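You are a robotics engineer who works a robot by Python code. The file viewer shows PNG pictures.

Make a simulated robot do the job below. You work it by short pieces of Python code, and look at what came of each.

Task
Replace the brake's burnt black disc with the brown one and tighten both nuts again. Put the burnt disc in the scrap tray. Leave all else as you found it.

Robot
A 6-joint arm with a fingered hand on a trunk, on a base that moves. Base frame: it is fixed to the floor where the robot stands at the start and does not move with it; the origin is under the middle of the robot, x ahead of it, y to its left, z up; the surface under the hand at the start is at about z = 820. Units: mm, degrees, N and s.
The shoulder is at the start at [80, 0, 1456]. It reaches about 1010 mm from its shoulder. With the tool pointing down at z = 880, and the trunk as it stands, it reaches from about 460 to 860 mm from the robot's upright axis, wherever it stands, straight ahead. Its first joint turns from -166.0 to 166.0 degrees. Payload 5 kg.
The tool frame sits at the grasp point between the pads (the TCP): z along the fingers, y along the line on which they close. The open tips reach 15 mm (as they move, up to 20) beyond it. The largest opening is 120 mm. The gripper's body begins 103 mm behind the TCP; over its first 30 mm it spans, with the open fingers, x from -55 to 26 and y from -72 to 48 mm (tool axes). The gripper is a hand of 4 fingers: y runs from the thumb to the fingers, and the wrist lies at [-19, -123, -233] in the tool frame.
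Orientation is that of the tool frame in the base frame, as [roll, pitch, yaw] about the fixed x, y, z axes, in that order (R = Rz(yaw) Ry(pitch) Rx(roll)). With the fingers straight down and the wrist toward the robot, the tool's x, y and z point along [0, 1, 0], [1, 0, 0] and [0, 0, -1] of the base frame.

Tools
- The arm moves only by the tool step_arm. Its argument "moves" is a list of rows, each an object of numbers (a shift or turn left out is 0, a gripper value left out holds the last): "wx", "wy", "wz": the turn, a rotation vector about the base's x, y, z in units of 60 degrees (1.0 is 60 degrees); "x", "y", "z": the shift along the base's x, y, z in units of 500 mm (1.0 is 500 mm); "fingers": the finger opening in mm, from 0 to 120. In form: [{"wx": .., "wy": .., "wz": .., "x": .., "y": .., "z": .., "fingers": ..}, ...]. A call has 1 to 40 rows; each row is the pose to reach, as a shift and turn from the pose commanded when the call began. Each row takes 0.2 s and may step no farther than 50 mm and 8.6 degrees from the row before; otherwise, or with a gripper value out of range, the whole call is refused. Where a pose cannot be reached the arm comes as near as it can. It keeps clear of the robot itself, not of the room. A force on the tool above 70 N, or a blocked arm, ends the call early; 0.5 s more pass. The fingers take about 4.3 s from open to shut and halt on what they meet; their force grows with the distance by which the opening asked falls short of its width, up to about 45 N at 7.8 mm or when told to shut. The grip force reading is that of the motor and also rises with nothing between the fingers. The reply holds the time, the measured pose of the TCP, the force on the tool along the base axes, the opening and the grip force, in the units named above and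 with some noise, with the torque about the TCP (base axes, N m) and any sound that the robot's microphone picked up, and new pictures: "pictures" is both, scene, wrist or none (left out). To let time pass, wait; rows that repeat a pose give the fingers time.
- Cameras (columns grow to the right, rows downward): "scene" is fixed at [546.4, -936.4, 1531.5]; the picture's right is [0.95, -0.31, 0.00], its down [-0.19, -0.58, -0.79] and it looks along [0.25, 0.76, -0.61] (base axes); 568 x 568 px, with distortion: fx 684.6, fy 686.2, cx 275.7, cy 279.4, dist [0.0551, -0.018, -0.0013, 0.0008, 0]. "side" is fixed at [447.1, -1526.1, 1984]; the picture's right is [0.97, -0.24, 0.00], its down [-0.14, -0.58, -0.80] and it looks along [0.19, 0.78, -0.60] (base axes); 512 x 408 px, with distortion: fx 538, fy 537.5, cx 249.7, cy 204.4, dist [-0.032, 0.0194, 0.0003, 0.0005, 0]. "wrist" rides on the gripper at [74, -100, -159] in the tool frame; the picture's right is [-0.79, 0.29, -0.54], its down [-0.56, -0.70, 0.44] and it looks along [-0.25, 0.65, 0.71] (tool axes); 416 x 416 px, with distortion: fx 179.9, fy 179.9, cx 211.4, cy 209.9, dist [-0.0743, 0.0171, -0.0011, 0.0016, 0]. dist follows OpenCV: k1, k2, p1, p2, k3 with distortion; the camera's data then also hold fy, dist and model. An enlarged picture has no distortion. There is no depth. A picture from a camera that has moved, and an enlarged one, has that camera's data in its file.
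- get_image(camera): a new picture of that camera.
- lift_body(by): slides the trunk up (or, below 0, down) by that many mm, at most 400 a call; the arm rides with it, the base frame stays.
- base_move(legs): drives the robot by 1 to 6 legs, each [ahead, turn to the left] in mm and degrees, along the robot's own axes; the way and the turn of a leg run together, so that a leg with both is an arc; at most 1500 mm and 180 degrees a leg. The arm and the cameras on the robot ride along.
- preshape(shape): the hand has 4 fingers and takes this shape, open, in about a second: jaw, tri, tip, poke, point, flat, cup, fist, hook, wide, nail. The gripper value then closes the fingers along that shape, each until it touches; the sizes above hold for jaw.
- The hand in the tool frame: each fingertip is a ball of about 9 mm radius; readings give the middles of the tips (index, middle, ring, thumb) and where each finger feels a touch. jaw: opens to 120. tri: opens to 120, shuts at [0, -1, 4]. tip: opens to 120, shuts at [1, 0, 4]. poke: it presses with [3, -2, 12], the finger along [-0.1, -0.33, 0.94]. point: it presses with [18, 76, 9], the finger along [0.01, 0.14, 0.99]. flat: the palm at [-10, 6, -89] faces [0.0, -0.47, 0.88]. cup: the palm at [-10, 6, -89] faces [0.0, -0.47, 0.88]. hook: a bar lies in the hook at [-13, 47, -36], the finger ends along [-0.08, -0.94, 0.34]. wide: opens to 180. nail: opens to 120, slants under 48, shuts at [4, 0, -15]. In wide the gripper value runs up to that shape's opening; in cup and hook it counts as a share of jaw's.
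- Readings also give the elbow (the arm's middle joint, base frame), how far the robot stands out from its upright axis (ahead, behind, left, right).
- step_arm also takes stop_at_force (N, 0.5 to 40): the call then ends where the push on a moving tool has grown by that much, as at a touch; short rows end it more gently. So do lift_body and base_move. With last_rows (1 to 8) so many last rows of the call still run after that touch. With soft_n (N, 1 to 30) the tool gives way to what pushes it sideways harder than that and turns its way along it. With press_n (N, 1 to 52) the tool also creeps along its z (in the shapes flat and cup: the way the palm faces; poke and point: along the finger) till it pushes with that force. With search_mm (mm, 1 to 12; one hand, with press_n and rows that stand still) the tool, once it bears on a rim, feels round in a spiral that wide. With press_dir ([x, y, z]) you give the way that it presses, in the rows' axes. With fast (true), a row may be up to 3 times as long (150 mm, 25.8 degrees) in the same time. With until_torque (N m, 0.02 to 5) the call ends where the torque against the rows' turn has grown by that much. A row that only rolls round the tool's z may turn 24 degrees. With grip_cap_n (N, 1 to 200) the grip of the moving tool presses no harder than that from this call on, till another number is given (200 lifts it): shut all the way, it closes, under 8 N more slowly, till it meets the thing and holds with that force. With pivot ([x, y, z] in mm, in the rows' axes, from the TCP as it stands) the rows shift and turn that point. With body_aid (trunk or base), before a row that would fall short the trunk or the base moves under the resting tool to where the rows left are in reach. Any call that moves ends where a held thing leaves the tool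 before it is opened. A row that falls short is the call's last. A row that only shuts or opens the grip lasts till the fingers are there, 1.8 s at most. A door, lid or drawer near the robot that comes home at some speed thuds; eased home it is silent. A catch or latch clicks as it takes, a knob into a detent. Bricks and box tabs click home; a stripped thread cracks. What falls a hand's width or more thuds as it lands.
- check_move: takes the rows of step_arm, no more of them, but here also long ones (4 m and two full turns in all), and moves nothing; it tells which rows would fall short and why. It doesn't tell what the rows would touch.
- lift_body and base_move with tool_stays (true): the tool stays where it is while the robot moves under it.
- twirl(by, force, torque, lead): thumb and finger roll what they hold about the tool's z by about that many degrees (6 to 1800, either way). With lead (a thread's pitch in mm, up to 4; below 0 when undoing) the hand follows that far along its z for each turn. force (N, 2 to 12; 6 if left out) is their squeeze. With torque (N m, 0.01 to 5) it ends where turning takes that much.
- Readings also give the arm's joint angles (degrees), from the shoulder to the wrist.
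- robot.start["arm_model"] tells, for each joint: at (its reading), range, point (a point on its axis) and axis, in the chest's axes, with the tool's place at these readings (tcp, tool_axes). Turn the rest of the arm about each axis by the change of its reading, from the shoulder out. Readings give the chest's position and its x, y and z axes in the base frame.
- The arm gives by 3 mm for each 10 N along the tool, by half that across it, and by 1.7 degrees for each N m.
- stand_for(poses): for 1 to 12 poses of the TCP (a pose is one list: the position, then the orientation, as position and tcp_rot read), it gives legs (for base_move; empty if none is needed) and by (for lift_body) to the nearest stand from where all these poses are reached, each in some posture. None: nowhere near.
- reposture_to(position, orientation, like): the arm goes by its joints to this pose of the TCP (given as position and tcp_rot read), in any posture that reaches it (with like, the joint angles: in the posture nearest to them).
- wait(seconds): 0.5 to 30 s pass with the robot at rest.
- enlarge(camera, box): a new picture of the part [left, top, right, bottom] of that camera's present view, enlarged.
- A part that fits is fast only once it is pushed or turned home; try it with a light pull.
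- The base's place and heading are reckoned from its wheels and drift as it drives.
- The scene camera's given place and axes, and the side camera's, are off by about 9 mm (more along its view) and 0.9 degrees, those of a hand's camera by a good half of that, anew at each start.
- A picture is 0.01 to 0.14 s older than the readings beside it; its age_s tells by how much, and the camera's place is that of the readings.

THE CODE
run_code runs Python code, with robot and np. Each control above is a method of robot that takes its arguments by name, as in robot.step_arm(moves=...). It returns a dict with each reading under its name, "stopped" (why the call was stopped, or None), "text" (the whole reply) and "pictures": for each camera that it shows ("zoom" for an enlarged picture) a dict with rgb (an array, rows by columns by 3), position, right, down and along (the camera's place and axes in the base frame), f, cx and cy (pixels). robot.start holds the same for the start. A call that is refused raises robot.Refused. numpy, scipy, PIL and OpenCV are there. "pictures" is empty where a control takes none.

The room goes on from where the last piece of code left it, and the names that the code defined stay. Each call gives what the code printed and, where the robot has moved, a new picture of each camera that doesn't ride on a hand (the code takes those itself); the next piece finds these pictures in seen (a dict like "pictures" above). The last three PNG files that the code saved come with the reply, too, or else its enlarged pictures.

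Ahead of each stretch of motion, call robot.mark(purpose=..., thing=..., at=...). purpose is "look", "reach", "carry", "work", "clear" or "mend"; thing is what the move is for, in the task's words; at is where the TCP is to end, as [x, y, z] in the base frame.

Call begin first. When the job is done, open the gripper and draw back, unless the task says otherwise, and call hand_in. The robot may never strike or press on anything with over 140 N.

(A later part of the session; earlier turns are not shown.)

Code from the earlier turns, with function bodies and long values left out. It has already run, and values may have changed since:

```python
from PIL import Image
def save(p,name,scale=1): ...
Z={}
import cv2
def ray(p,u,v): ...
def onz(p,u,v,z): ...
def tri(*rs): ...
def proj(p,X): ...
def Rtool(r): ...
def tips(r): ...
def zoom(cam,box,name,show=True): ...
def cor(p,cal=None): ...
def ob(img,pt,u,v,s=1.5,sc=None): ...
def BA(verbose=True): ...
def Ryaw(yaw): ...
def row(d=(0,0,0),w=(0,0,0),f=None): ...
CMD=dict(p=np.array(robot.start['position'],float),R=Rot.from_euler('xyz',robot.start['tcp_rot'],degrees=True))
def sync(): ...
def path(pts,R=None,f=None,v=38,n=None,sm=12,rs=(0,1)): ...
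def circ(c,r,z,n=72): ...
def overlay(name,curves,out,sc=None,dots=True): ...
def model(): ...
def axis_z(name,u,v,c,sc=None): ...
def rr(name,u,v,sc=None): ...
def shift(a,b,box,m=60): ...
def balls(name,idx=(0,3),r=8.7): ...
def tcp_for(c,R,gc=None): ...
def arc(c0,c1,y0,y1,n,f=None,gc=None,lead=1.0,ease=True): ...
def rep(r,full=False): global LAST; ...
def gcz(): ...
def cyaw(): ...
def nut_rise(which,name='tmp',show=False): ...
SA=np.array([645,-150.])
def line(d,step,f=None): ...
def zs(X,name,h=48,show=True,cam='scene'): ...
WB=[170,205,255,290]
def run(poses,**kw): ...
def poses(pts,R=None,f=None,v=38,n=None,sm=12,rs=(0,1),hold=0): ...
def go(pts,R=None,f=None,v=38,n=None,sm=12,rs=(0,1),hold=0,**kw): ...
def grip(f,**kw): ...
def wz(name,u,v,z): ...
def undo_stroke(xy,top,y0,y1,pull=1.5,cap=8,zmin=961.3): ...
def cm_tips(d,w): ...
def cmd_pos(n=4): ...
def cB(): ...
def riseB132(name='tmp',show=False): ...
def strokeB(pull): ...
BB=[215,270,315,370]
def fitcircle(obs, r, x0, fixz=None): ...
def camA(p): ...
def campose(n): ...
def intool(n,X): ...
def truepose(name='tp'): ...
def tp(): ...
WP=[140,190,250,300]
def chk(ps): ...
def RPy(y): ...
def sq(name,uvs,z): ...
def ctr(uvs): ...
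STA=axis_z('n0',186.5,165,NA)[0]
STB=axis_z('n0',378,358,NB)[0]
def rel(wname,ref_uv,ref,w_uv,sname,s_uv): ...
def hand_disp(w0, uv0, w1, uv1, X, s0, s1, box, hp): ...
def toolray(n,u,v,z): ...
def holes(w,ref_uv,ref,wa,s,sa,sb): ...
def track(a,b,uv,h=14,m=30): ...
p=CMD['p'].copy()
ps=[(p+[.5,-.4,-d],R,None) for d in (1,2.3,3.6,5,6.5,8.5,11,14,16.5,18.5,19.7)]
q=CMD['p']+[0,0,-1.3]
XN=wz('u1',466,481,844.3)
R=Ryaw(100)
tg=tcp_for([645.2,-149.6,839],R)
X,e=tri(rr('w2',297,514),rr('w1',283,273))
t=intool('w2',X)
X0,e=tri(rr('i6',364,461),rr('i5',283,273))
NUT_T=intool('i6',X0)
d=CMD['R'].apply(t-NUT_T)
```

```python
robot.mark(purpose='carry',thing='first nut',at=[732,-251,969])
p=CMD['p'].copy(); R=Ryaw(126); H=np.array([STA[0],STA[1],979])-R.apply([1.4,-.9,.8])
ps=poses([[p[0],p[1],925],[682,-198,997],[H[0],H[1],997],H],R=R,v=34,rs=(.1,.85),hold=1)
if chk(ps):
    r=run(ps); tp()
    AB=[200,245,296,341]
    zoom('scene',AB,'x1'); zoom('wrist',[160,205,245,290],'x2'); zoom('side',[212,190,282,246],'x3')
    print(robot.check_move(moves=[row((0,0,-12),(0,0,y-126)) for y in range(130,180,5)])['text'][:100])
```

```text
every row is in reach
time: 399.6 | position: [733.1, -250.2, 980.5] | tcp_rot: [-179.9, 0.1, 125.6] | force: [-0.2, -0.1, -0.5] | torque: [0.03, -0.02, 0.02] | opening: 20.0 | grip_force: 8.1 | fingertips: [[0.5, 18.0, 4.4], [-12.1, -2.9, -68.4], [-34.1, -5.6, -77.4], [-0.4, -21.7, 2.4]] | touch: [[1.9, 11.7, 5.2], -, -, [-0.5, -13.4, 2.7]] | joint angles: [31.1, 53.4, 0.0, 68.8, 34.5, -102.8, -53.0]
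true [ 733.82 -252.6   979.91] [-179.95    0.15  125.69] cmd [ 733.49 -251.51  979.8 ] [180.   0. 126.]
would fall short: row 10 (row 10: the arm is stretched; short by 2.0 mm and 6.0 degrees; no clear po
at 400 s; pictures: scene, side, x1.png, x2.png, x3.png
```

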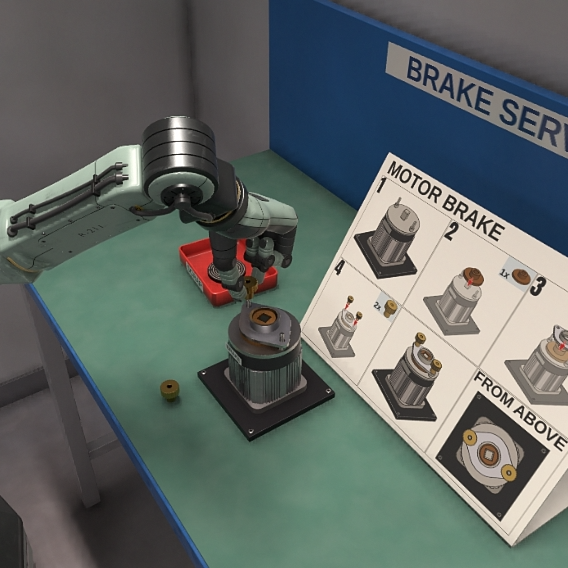

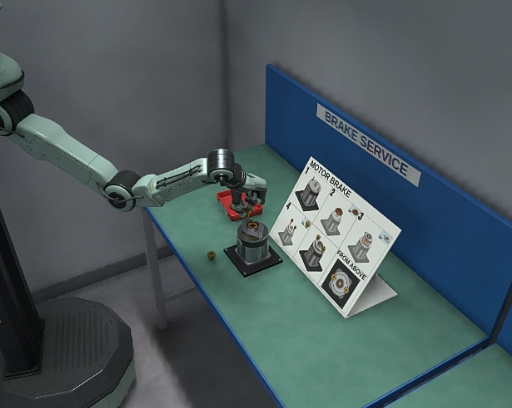

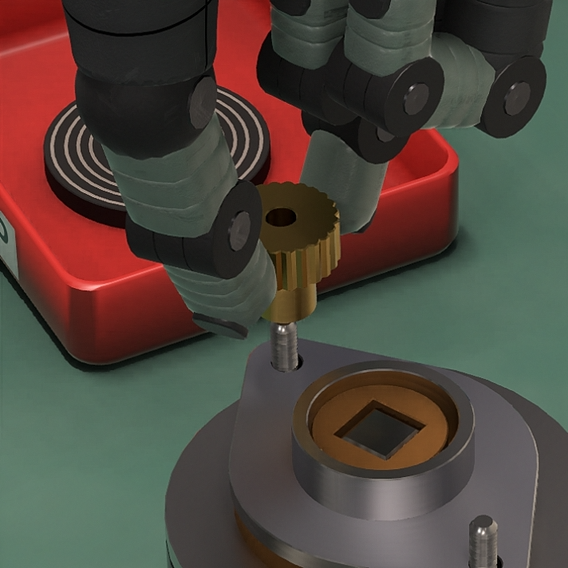

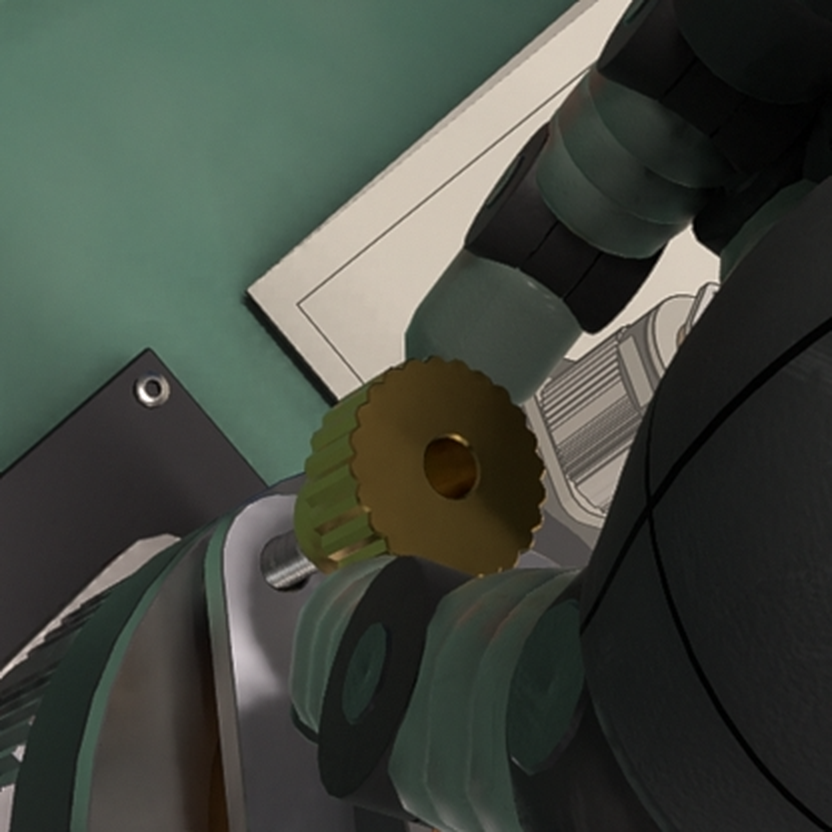

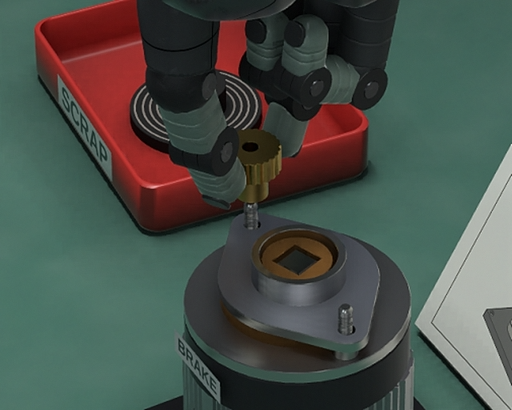

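```python
HA=wz('w3',191,206,939); HB=wz('w3',381,399,939); print(HA-STA,HB-STB)
def anchor(w,uv,ref):
    o,d=rr(w,*uv); sh=(np.eye(3)-np.outer(d,d))@(ref-o); q=dict(Z[w]); q['position']=np.array(q['position'])+sh; Z[w+'_']=q; return sh
def circ3(c,r,ax,n=60):
    ax=np.array(ax,float)/np.linalg.norm(ax);a=np.cross(ax,[1,0,0.]);a/=np.linalg.norm(a);b=np.cross(ax,a);th=np.linspace(0,2*np.pi,n)
    return c+r*(np.outer(np.cos(th),a)+np.outer(np.sin(th),b))
def nutmodel(top,bot_off):
    ax=np.r_[bot_off,-25.]/25; return [circ3(top,12.8,ax),circ3(top+ax*11,12.8,ax),circ3(top+ax*25,7,ax,40)]
def crop(name,curves,box,out,sc):
    p=cor(name); l,t,r_,b_=box; im=np.array(p['rgb']).astype(np.uint8)[t:b_,l:r_]
    im=cv2.resize(im,None,fx=sc,fy=sc,interpolation=cv2.INTER_CUBIC); im=(255*(im/255.)**.65).astype(np.uint8)
    cols=[(255,0,0),(0,255,0),(0,200,255),(255,255,0),(255,0,255),(255,255,255)]
    for k,C in enumerate(curves):
        for u in (proj(p,np.atleast_2d(C))-[l,t]+.5)*sc-.5: cv2.circle(im,(int(round(u[0])),int(round(u[1]))),1,cols[k%6],-1)
    Image.fromarray(im).save(out)
print(anchor('x2',(286,563),HA))
T,e=tri(rr('x2_',452,466),rr('x1',281,217)); print(T-STA,e)
M=nutmodel(T,[0,0])+[circ(HA,3.6,939,30),circ(STA,3,939,24),circ(STA,3,949,24)]
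crop('x1',M,(200,160,380,390),'o1.png',4);crop('x2_',M,(110,160,290,310),'o2.png',5)
```

```text
[  0.48  -0.88 -12.02] [  0.45  -0.81 -11.78]
[0.67 0.18 0.39]
[ 0.27  0.29 29.1 ] [0.00203862786897267, 0.0020386278689066705]
at 400 s; pictures: o1.png, o2.png
```

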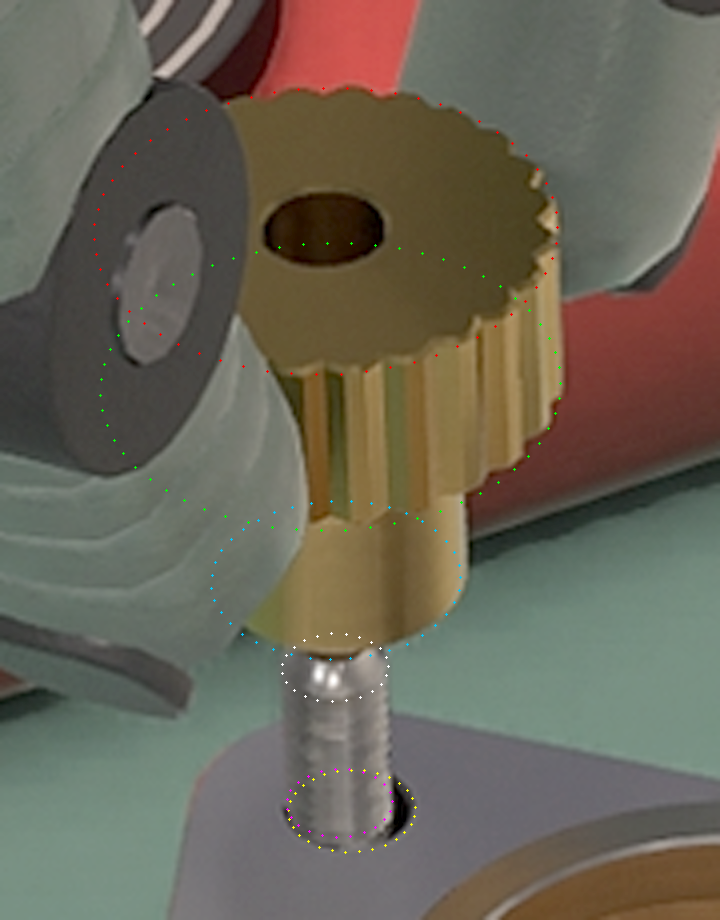

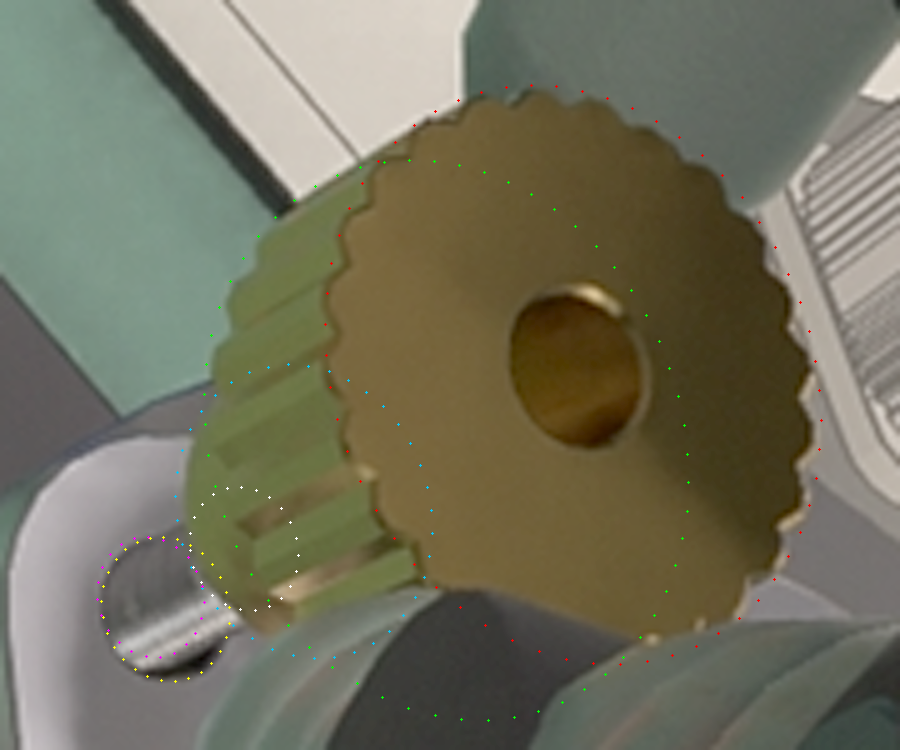

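```python
p=CMD['p'].copy(); R=CMD['R']
ps=[(p+[-.6,-.1,-d],R,None) for d in (1.5,3,4.3,5.6,7,9,11,12.2,13.3)]
r=run(ps,stop_at_force=4); tp()
zoom('scene',AB,'x4'); zoom('wrist',[160,205,245,290],'x5'); print(np.array(nut_rise('A')))
```

```text
time: 401.7 | position: [733.1, -251.4, 968.3] | tcp_rot: [179.9, 0.1, 126.1] | force: [0.0, -1.4, 0.2] | torque: [-0.03, 0.05, 0.01] | opening: 19.8 | grip_force: 8.5 | fingertips: [[0.5, 18.0, 4.4], [-12.1, -2.9, -68.4], [-34.1, -5.6, -77.4], [-0.4, -21.7, 2.4]] | touch: [[2.0, 11.8, 4.3], -, -, [0.3, -13.8, 2.8]] | joint angles: [31.1, 52.6, 0.0, 68.3, 34.5, -101.9, -54.1]
true [ 733.98 -253.36  969.  ] [179.97   0.2  126.05] cmd [ 732.89 -251.61  966.5 ] [180.   0. 126.]
[ 4.03 -0.02  0.96]
at 402 s; pictures: scene, side, x4.png, x5.png
```

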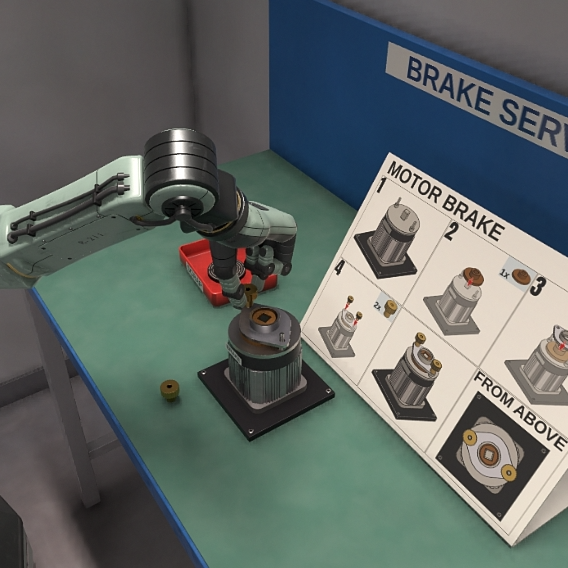

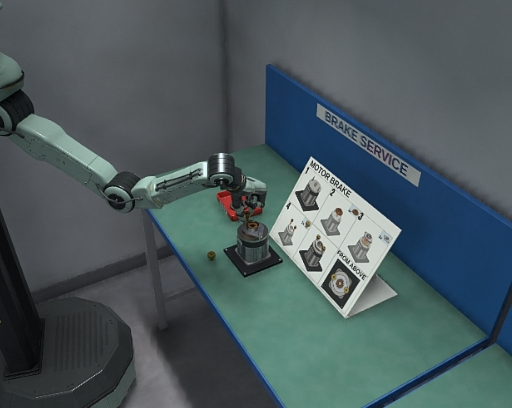

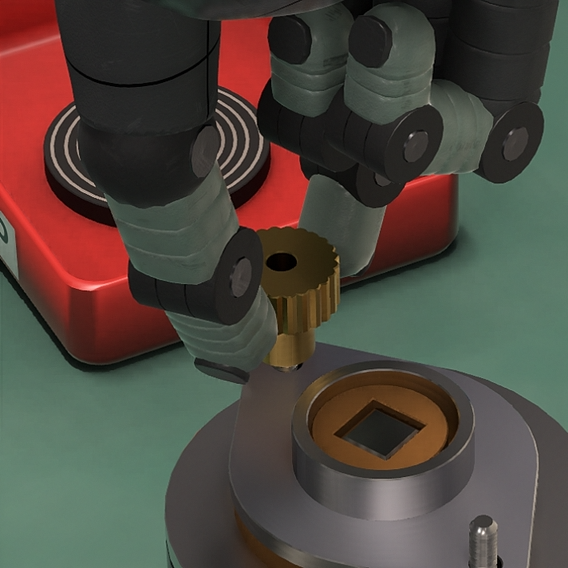

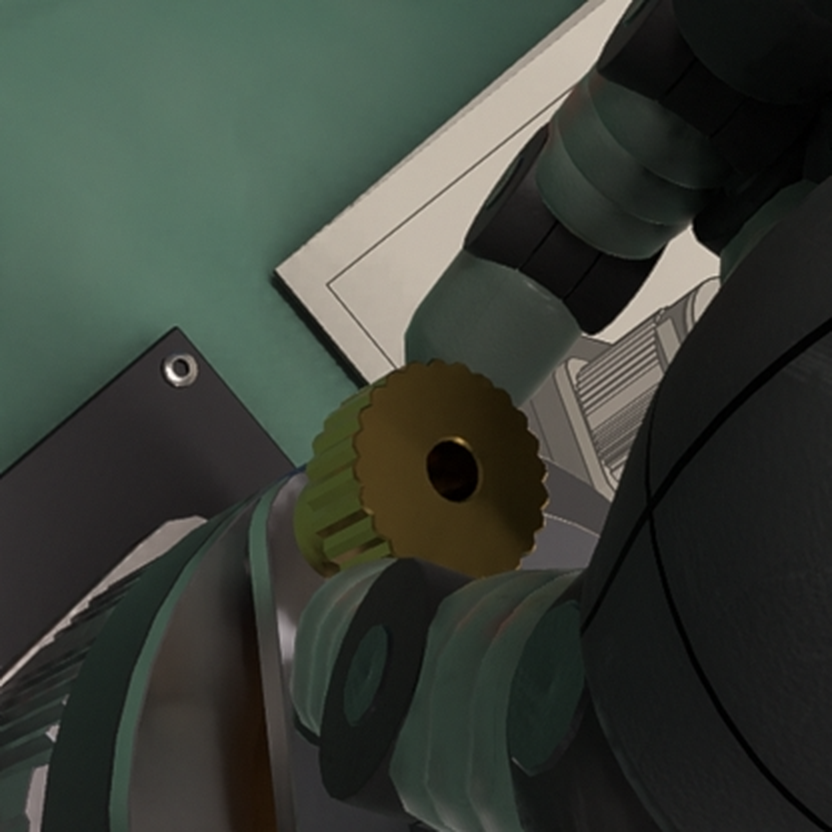

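```python
robot.mark(purpose='work',thing='first nut',at=[732,-252,963])
XA=np.array([731.5,-252.1])
gc=np.array([.7,-1.3,3.8]); c=CMD['p']+CMD['R'].apply(gc); print(c)
r=run(arc(c,[XA[0],XA[1],c[2]-.9],126,60,7,gc=gc),until_torque=.25)
zoom('scene',[200,235,300,335],'x6'); zoom('wrist',WB,'x7'); print(np.array(nut_rise('A')))
```

```text
[ 731.43 -251.81  962.7 ]
time: 403.5 | position: [731.4, -253.3, 967.6] | tcp_rot: [-179.9, 0.0, 60.0] | force: [-2.3, 0.4, 1.6] | torque: [-0.01, -0.03, 0.0] | opening: 21.3 | grip_force: 6.2 | fingertips: [[0.9, 17.5, 4.4], [-12.1, -2.9, -68.4], [-34.1, -5.6, -77.4], [-0.9, -21.9, 3.5]] | touch: [[2.2, 10.8, 5.4], -, -, [-1.3, -14.3, 2.8]] | joint angles: [21.4, 41.6, 0.0, 91.1, -5.3, -96.1, 6.4]
[ 3.78 -0.03  0.52]
at 403 s; pictures: scene, side, x6.png, x7.png
```

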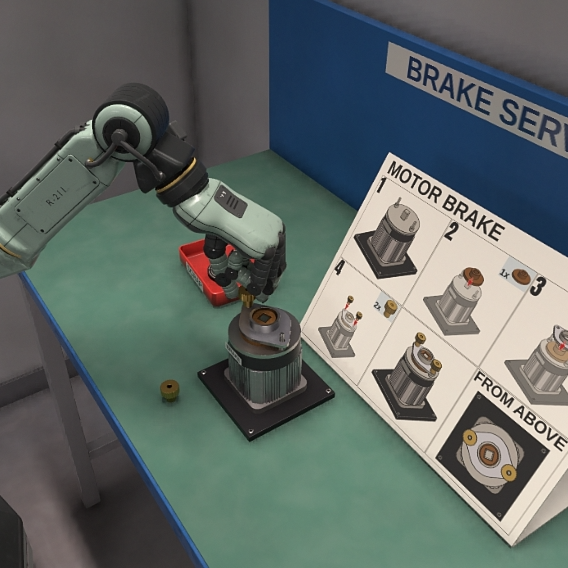

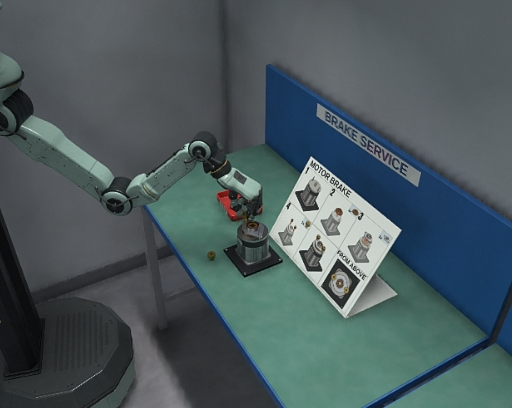

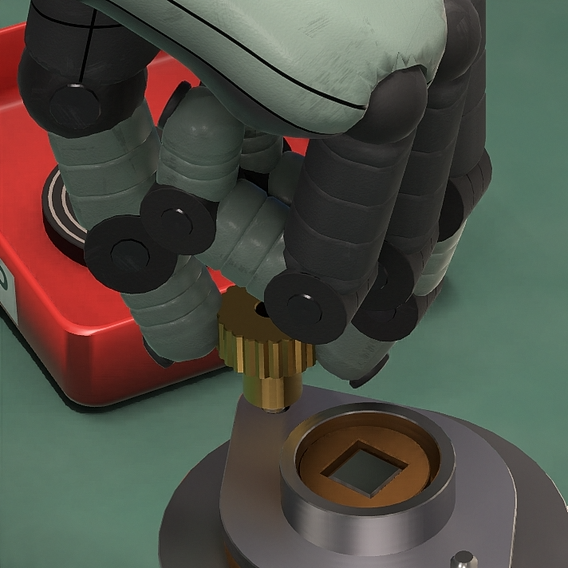

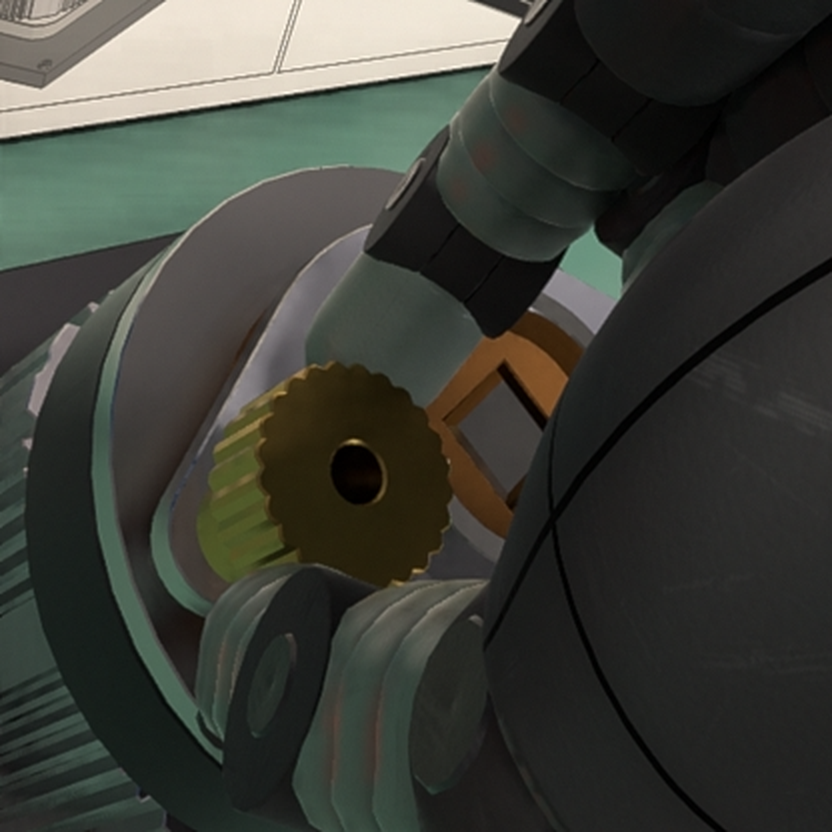

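```python
VERB=False
def tm(a,b,box,up,dn,lr=6,k=6):
    A=np.array(Z[a]['rgb']).astype(np.uint8);B=np.array(Z[b]['rgb']).astype(np.uint8);l,t,r_,b_=box
    tp_=cv2.resize(A[t:b_,l:r_],None,fx=k,fy=k,interpolation=cv2.INTER_CUBIC);se=cv2.resize(B[t-up:b_+dn,l-lr:r_+lr],None,fx=k,fy=k,interpolation=cv2.INTER_CUBIC)
    M=cv2.matchTemplate(se,tp_,cv2.TM_CCOEFF_NORMED);_,mx,_,loc=cv2.minMaxLoc(M);return np.array(loc)/k-[lr,up],mx
def riseA60():
    zoom('scene',[200,235,300,335],'tmp',False); d,mx=tm('x6','tmp',(226,335,274,386),4,18); return 3.83-d[1]*.297,d[0]*.23,mx
def do_stroke(c,y0,y1,cap=8):
    n=int(np.ceil((y0-y1)/13)); c=np.array(c,float)
    back=[(CMD['p'],CMD['R'],34)]+arc(gcz(),c,cyaw(),y0,n,lead=.6); back+=[(back[-1][0],back[-1][1],18)]
    fw=arc(c,c-[0,0,(y0-y1)/360],y0,y1,n)
    return run(back+fw,grip_cap_n=cap)
rise=riseA60();print(np.array(rise))
for k in range(4):
    r=do_stroke([XA[0]-.2,XA[1],958.2+rise[0]],150,60)
    new=riseA60();print(np.array(new))
    ok=abs(rise[0]-new[0]-.25)<.17 and not r['stopped']; rise=new
    if not ok: break
zoom('scene',[200,235,300,335],'x8'); zoom('wrist',WB,'x9')
```

```text
[3.83 0.   1.  ]
time: 409.1 | position: [730.4, -252.8, 966.1] | tcp_rot: [179.8, -0.2, 59.9] | force: [3.1, 1.0, 1.2] | torque: [-0.01, -0.01, 0.01] | opening: 20.0 | grip_force: 8.2 | touch: [[1.3, 11.6, 4.5], -, -, [0.2, -12.8, 3.4]]
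[3.38 0.5  0.9 ]
at 409 s; pictures: scene, side, x8.png, x9.png
```

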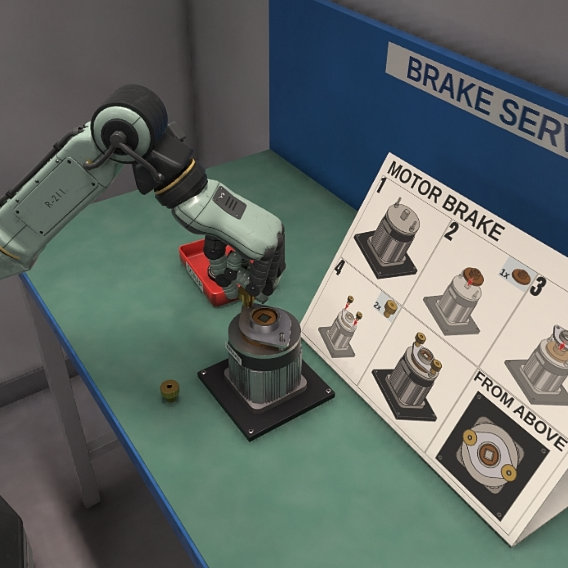

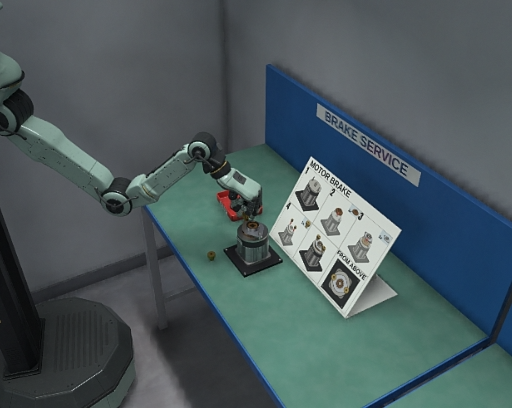

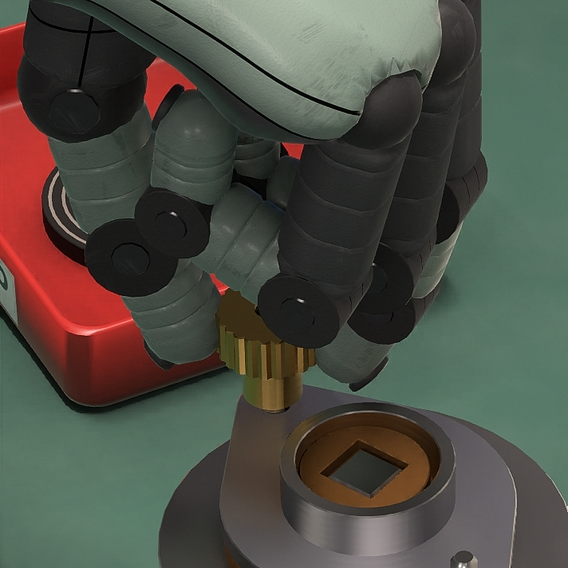

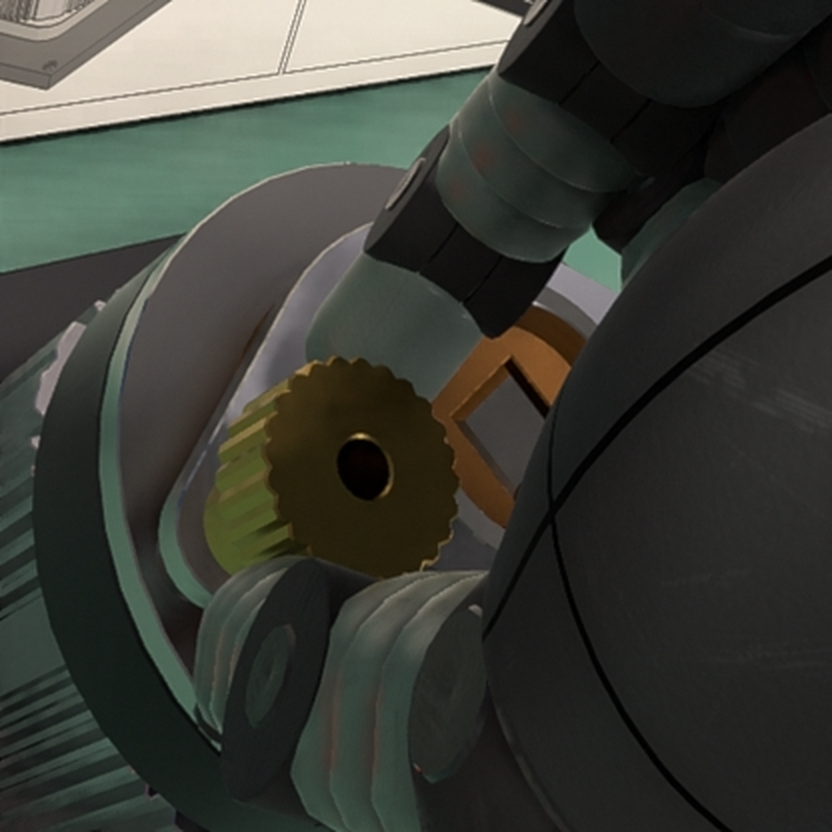

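```python
def edge(name,u0,u1,v0,v1):
    I=np.array(Z[name]['rgb']).astype(float)[v0:v1,u0:u1]; s=((I[...,0]+I[...,1])/2-I[...,2]).mean(1)
    hi=np.median(s[:5]); lo=np.median(s[-3:]); return v0+np.clip((s-lo)/(hi-lo),0,1).sum() if False else v0+(lambda i:(i-1)+(s[i-1]-(hi+lo)/2)/(s[i-1]-s[i]))(int(np.argmax(s<(hi+lo)/2)))
for n in ('f3','g1','g3','h1','x6','x8'): print(n,edge(n,264,282,394,430))
E0A=edge('f3',264,282,394,430)
def riseA60():
    zoom('scene',[200,235,300,335],'tmp',False); return ((E0A-edge('tmp',264,282,394,430))*.305,)
rise=riseA60();print(rise)
for k in range(16):
    if rise[0]<.42: break
    r=do_stroke([XA[0]+.1,XA[1],958.4+rise[0]],150,60)
    new=riseA60();print(np.array(new))
    ok=abs(rise[0]-new[0]-.25)<.2 and not r['stopped']; rise=new
    if not ok: break
zoom('scene',[200,235,300,335],'x8'); zoom('wrist',WB,'x9')
```

```text
f3 421.1115241635688
g1 417.8099415204678
g3 415.1392251815981
h1 414.98840206185565
x6 408.64144736842104
x8 409.5665914221219
(np.float64(3.519535934190035),)
time: 414.8 | position: [732.3, -253.1, 965.9] | tcp_rot: [179.9, -0.1, 59.8] | force: [-1.1, 1.2, -0.4] | torque: [-0.01, 0.05, 0.04] | opening: 22.0 | grip_force: 8.0 | touch: [[0.8, 10.7, 4.6], -, -, [-0.3, -13.9, 2.6]]
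[3.35]
time: 420.3 | position: [731.4, -252.5, 966.7] | tcp_rot: [179.9, 0.0, 60.0] | force: [-0.1, 0.8, 0.2] | torque: [-0.01, 0.01, 0.02] | opening: 20.7 | grip_force: 8.3 | touch: [[0.9, 11.9, 4.1], -, -, [1.5, -13.1, 2.1]]
[3.16]
time: 425.7 | position: [731.2, -252.8, 966.5] | tcp_rot: [179.8, -0.4, 60.1] | force: [0.0, -0.6, 0.3] | torque: [0.0, -0.01, 0.03] | opening: 22.7 | grip_force: 7.7 | touch: [[1.1, 12.0, 4.5], -, -, [1.0, -13.3, 2.7]]
[2.98]
time: 431.5 | position: [731.5, -253.4, 965.8] | tcp_rot: [179.9, -0.1, 60.1] | force: [-1.2, 1.1, -0.9] | torque: [0.06, 0.01, 0.06] | opening: 21.4 | grip_force: 7.8 | touch: [[-0.2, 11.7, 4.8], -, -, [1.0, -13.2, 2.8]]
[2.71]
time: 436.9 | position: [731.6, -252.9, 965.4] | tcp_rot: [179.9, 0.0, 59.9] | force: [-0.6, 1.8, -0.2] | torque: [0.01, -0.03, 0.01] | opening: 23.6 | grip_force: 7.7 | touch: [[0.2, 11.4, 3.8], -, -, [0.6, -13.0, 2.5]]
[2.46]
time: 442.5 | position: [731.6, -253.0, 965.3] | tcp_rot: [-180.0, -0.1, 59.9] | force: [-1.3, 1.7, 0.3] | torque: [0.0, -0.01, 0.01] | opening: 20.2 | grip_force: 8.5 | touch: [[0.5, 11.9, 5.5], -, -, [1.5, -13.0, 3.8]]
[2.21]
time: 449.0 | position: [731.1, -252.5, 964.4] | tcp_rot: [179.8, -0.1, 60.0] | force: [-1.1, -2.1, 0.8] | torque: [-0.05, -0.01, 0.02] | opening: 20.5 | grip_force: 7.4 | touch: [[-0.2, 12.6, 5.5], -, -, [1.0, -14.2, 2.5]]
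[1.97]
time: 454.8 | position: [731.2, -252.1, 964.3] | tcp_rot: [-179.9, 0.2, 59.9] | force: [0.3, -1.6, 1.2] | torque: [-0.02, -0.01, 0.03] | opening: 21.2 | grip_force: 7.8 | touch: [[1.1, 12.0, 4.8], -, -, [1.0, -13.7, 2.8]]
[1.71]
time: 460.3 | position: [730.6, -252.9, 964.0] | tcp_rot: [-179.9, -0.1, 59.9] | force: [-0.1, 1.0, -0.5] | torque: [0.0, 0.04, -0.01] | opening: 22.9 | grip_force: 7.5 | touch: [[1.5, 12.2, 5.3], -, -, [2.5, -13.8, 2.4]]
[1.4]
time: 465.7 | position: [731.5, -251.0, 963.5] | tcp_rot: [179.8, 0.1, 59.9] | force: [-0.4, -0.5, -0.4] | torque: [0.02, -0.03, 0.05] | opening: 23.2 | grip_force: 7.7 | touch: [[0.0, 12.3, 5.6], -, -, [0.5, -12.3, 2.4]]
[1.17]
time: 471.4 | position: [731.7, -251.0, 963.3] | tcp_rot: [179.5, 0.1, 59.8] | force: [-0.4, -0.2, 0.3] | torque: [0.01, -0.01, 0.01] | opening: 20.7 | grip_force: 8.3 | touch: [[0.0, 12.0, 5.6], -, -, [1.0, -13.9, 3.4]]
[0.93]
time: 476.8 | position: [732.4, -253.1, 963.2] | tcp_rot: [-179.9, 0.1, 59.7] | force: [0.7, 0.7, -0.5] | torque: [0.03, -0.02, 0.0] | opening: 21.3 | grip_force: 8.1 | touch: [[0.3, 11.1, 4.8], -, -, [0.2, -14.3, 2.7]]
[0.66]
time: 482.9 | position: [731.0, -252.3, 963.1] | tcp_rot: [-179.9, 0.1, 60.1] | force: [-0.3, 2.3, -0.6] | torque: [0.01, 0.01, 0.04] | opening: 24.1 | grip_force: 8.1 | touch: [[1.3, 10.8, 3.4], -, -, [-0.5, -13.6, 3.1]]
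[0.43]
time: 489.2 | position: [730.9, -252.7, 963.6] | tcp_rot: [179.9, 0.0, 60.1] | force: [-0.2, -1.4, 0.9] | torque: [0.0, 0.01, 0.04] | opening: 22.9 | grip_force: 7.7 | touch: [[2.1, 11.3, 3.8], -, -, [-0.8, -14.0, 3.5]]
[0.15]
at 489 s; pictures: scene, side, x8.png, x9.png
```

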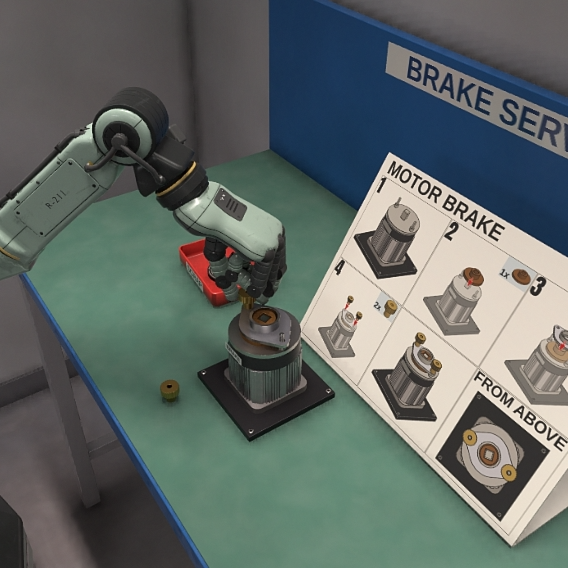

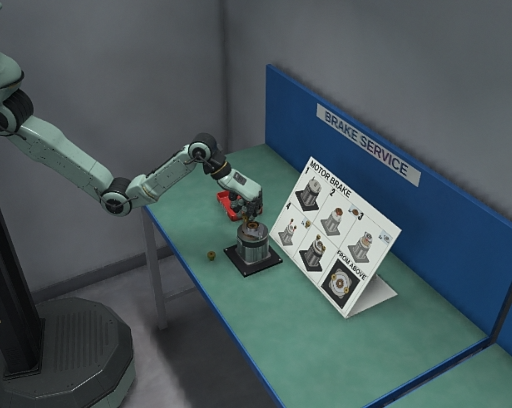

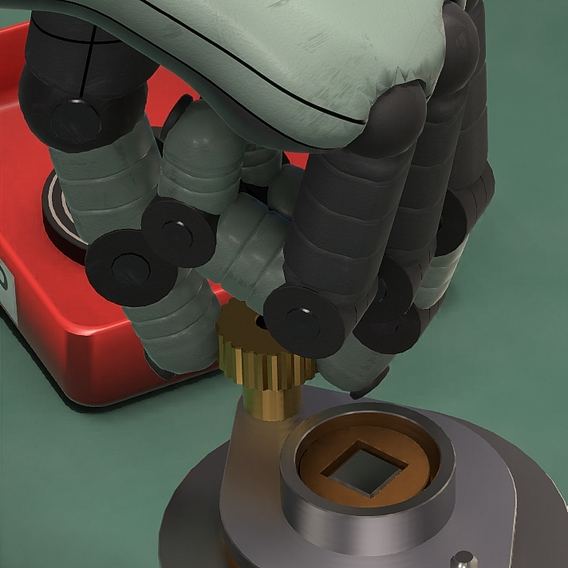

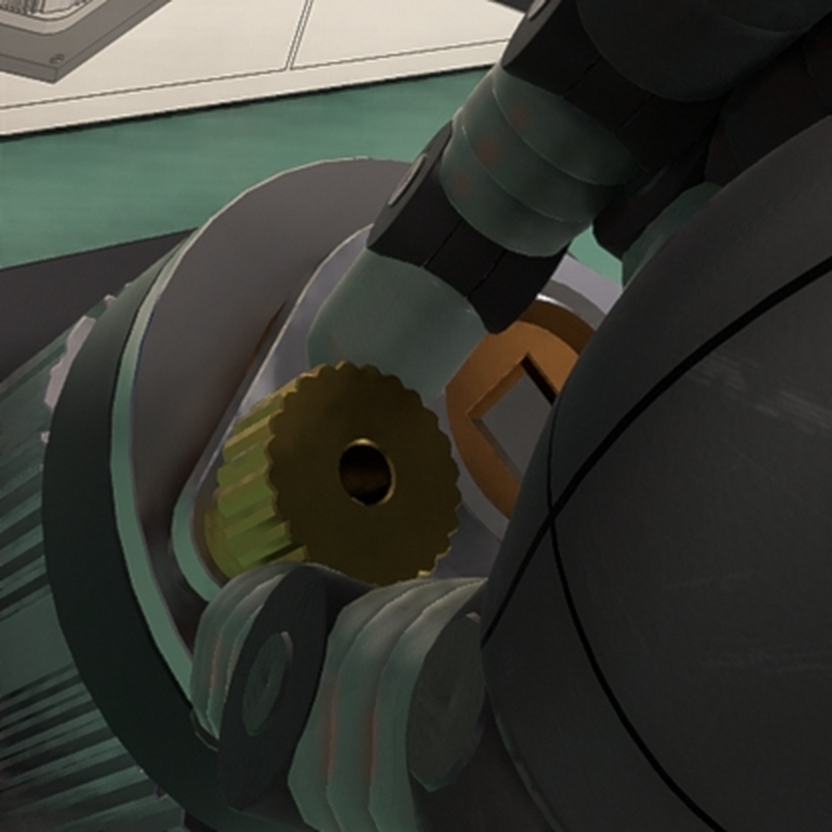

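```python
VERB=True
c=np.array([XA[0]+.1,XA[1],957.7])
back=[(CMD['p'],CMD['R'],34)]+arc(gcz(),c,cyaw(),145,7,lead=.6); back+=[(back[-1][0],back[-1][1],12)]
r=run(back,grip_cap_n=22)
zoom('wrist',WB,'y0')
r=run(arc(c,c-[0,0,.15],145,63,20,ease=False),until_torque=.3)
if r['stopped'] and "row's line" not in r['text']: print('resync')
print(CMD['p'],cyaw())
zoom('scene',[200,235,300,335],'y1'); zoom('wrist',WB,'y2'); print(np.array(nut_rise('A')),riseA60())
```

```text
time: 493.8 | position: [731.4, -252.4, 960.8] | tcp_rot: [-179.9, -0.2, 144.9] | force: [-1.5, -1.4, -0.1] | torque: [0.0, -0.03, -0.03] | opening: 22.9 | grip_force: 22.5 | fingertips: [[2.0, 18.0, 4.1], [-10.6, -2.2, -68.2], [-33.4, -5.8, -77.3], [-0.4, -19.5, 3.1]] | touch: [[1.1, 11.7, 4.0], -, -, [0.0, -12.3, 2.9]] | joint angles: [31.3, 59.4, 0.0, 52.8, 38.4, -105.4, -73.3]
time: 498.2 | position: [731.3, -252.2, 960.7] | tcp_rot: [179.8, 0.1, 62.8] | force: [-2.1, 1.0, 0.5] | torque: [0.0, 0.02, 0.07] | opening: 22.5 | grip_force: 22.2 | fingertips: [[2.0, 16.3, 3.6], [-10.6, -2.2, -68.2], [-32.9, -4.7, -78.1], [0.0, -20.0, 3.2]] | touch: [[1.3, 12.3, 4.0], -, -, [0.8, -13.6, 3.0]] | joint angles: [21.9, 40.9, 0.0, 91.3, -3.3, -95.2, 3.9]
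[ 731.82 -252.77  961.35] 63.0
[-0.2  -0.04  0.42] (np.float64(-0.07170226158562883),)
at 498 s; pictures: scene, side, y0.png, y1.png, y2.png
```

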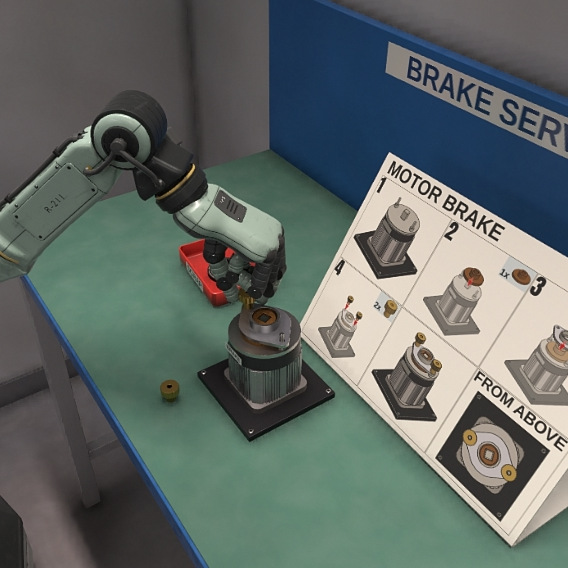

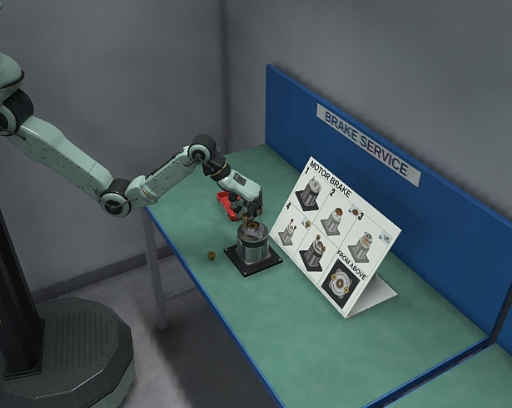

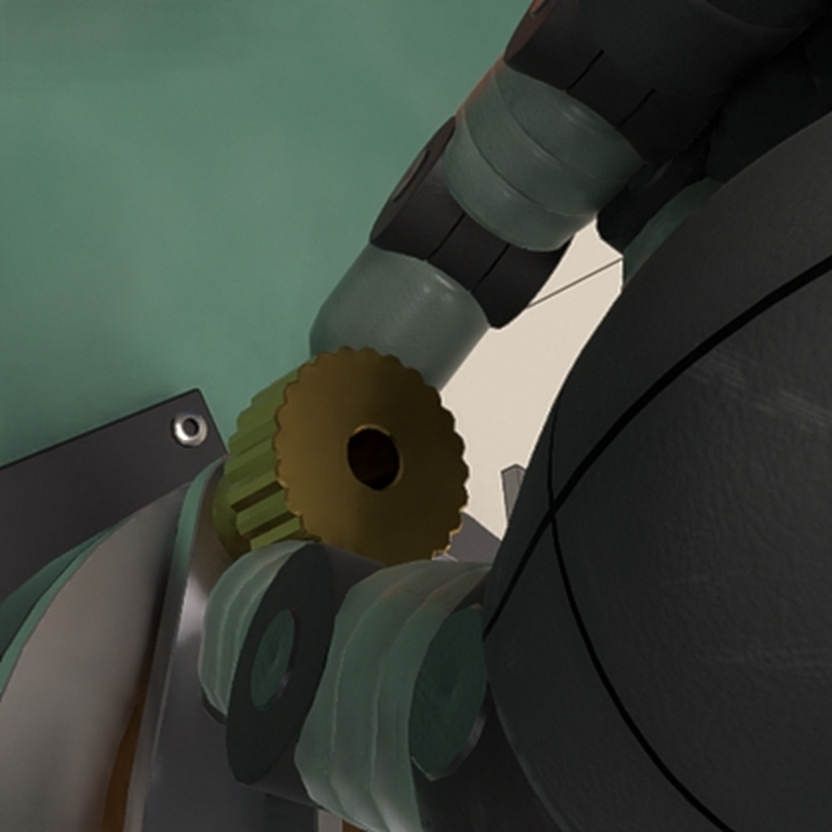

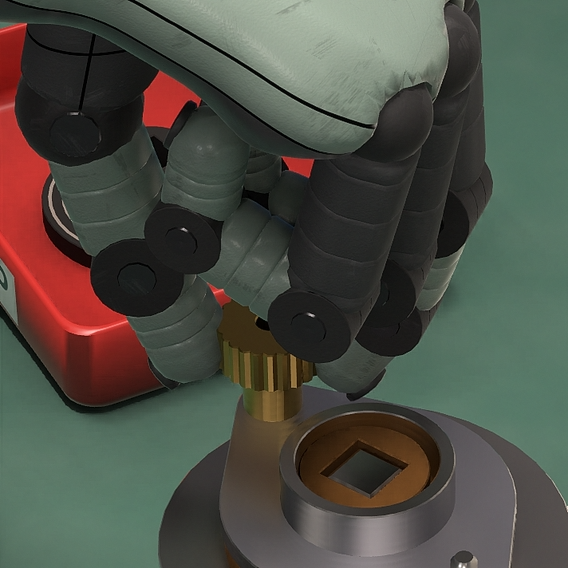

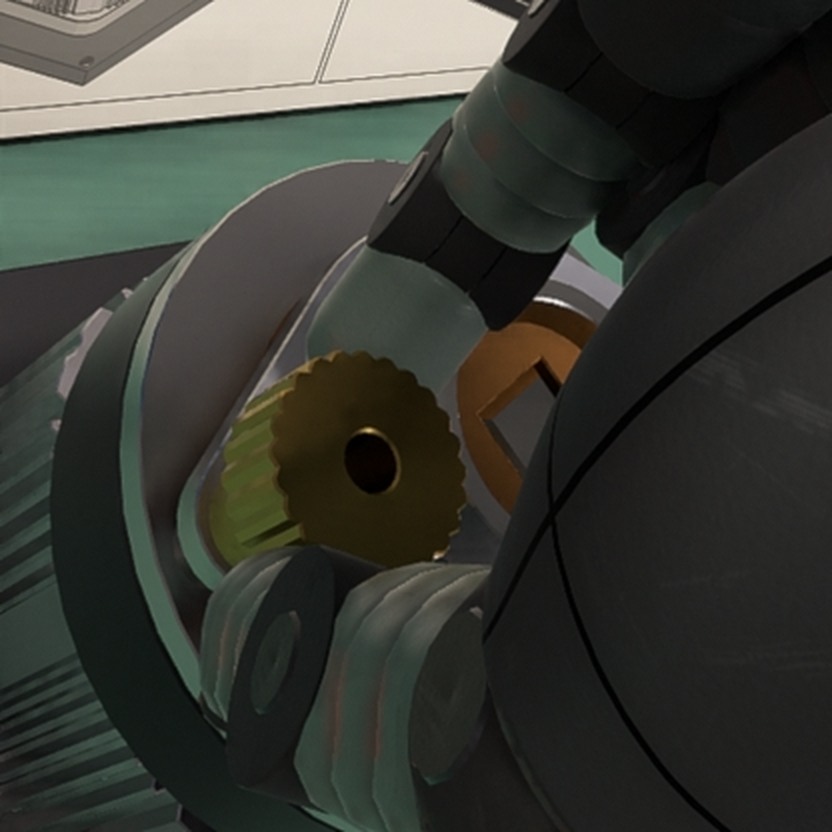

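```python
c=np.array([XA[0]-.1,XA[1],957.8])
back=[(CMD['p'],CMD['R'],34)]+arc(gcz(),c,cyaw(),135,6,lead=.6); back+=[(back[-1][0],back[-1][1],12)]
r=run(back,grip_cap_n=22)
zoom('wrist',WB,'y0'); print(np.array(nut_rise('A')))
r=run(arc(c,c-[0,0,.1],135,63,20,ease=False),until_torque=.28)
print(CMD['p'],cyaw())
zoom('scene',[200,235,300,335],'y3'); zoom('wrist',WB,'y4'); print(np.array(nut_rise('A')),riseA60())
```

```text
time: 502.1 | position: [730.3, -250.1, 962.1] | tcp_rot: [-179.9, -0.1, 134.8] | force: [-2.9, 3.1, 0.0] | torque: [0.04, -0.02, 0.02] | opening: 19.4 | grip_force: 12.0 | fingertips: [[3.8, 16.1, 5.5], [-12.2, -3.9, -64.5], [-33.4, -8.7, -72.5], [0.0, -20.0, 3.2]] | touch: [[0.4, 12.0, 5.3], -, -, [-0.6, -13.4, 3.5]] | joint angles: [31.4, 55.0, 0.0, 62.0, 37.0, -103.5, -62.9]
[-0.05  0.08  0.78]
time: 506.8 | position: [731.8, -252.9, 961.0] | tcp_rot: [-180.0, -0.1, 63.2] | force: [2.4, -0.2, -0.6] | torque: [0.02, -0.08, 0.18] | opening: 18.0 | grip_force: 22.0 | fingertips: [[3.1, 17.3, 4.3], [-11.4, -2.7, -69.3], [-33.6, -5.5, -78.1], [-2.5, -20.4, 2.9]] | touch: [[1.7, 10.2, 4.5], -, -, [-0.7, -11.9, 2.6]] | joint angles: [22.0, 41.0, 0.0, 91.2, -2.8, -95.3, 3.6]
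[ 731.62 -252.77  961.5 ] 63.0
[-0.3  -0.08  0.55] (np.float64(-0.18021132058771341),)
at 507 s; pictures: scene, side, y0.png, y3.png, y4.png
```

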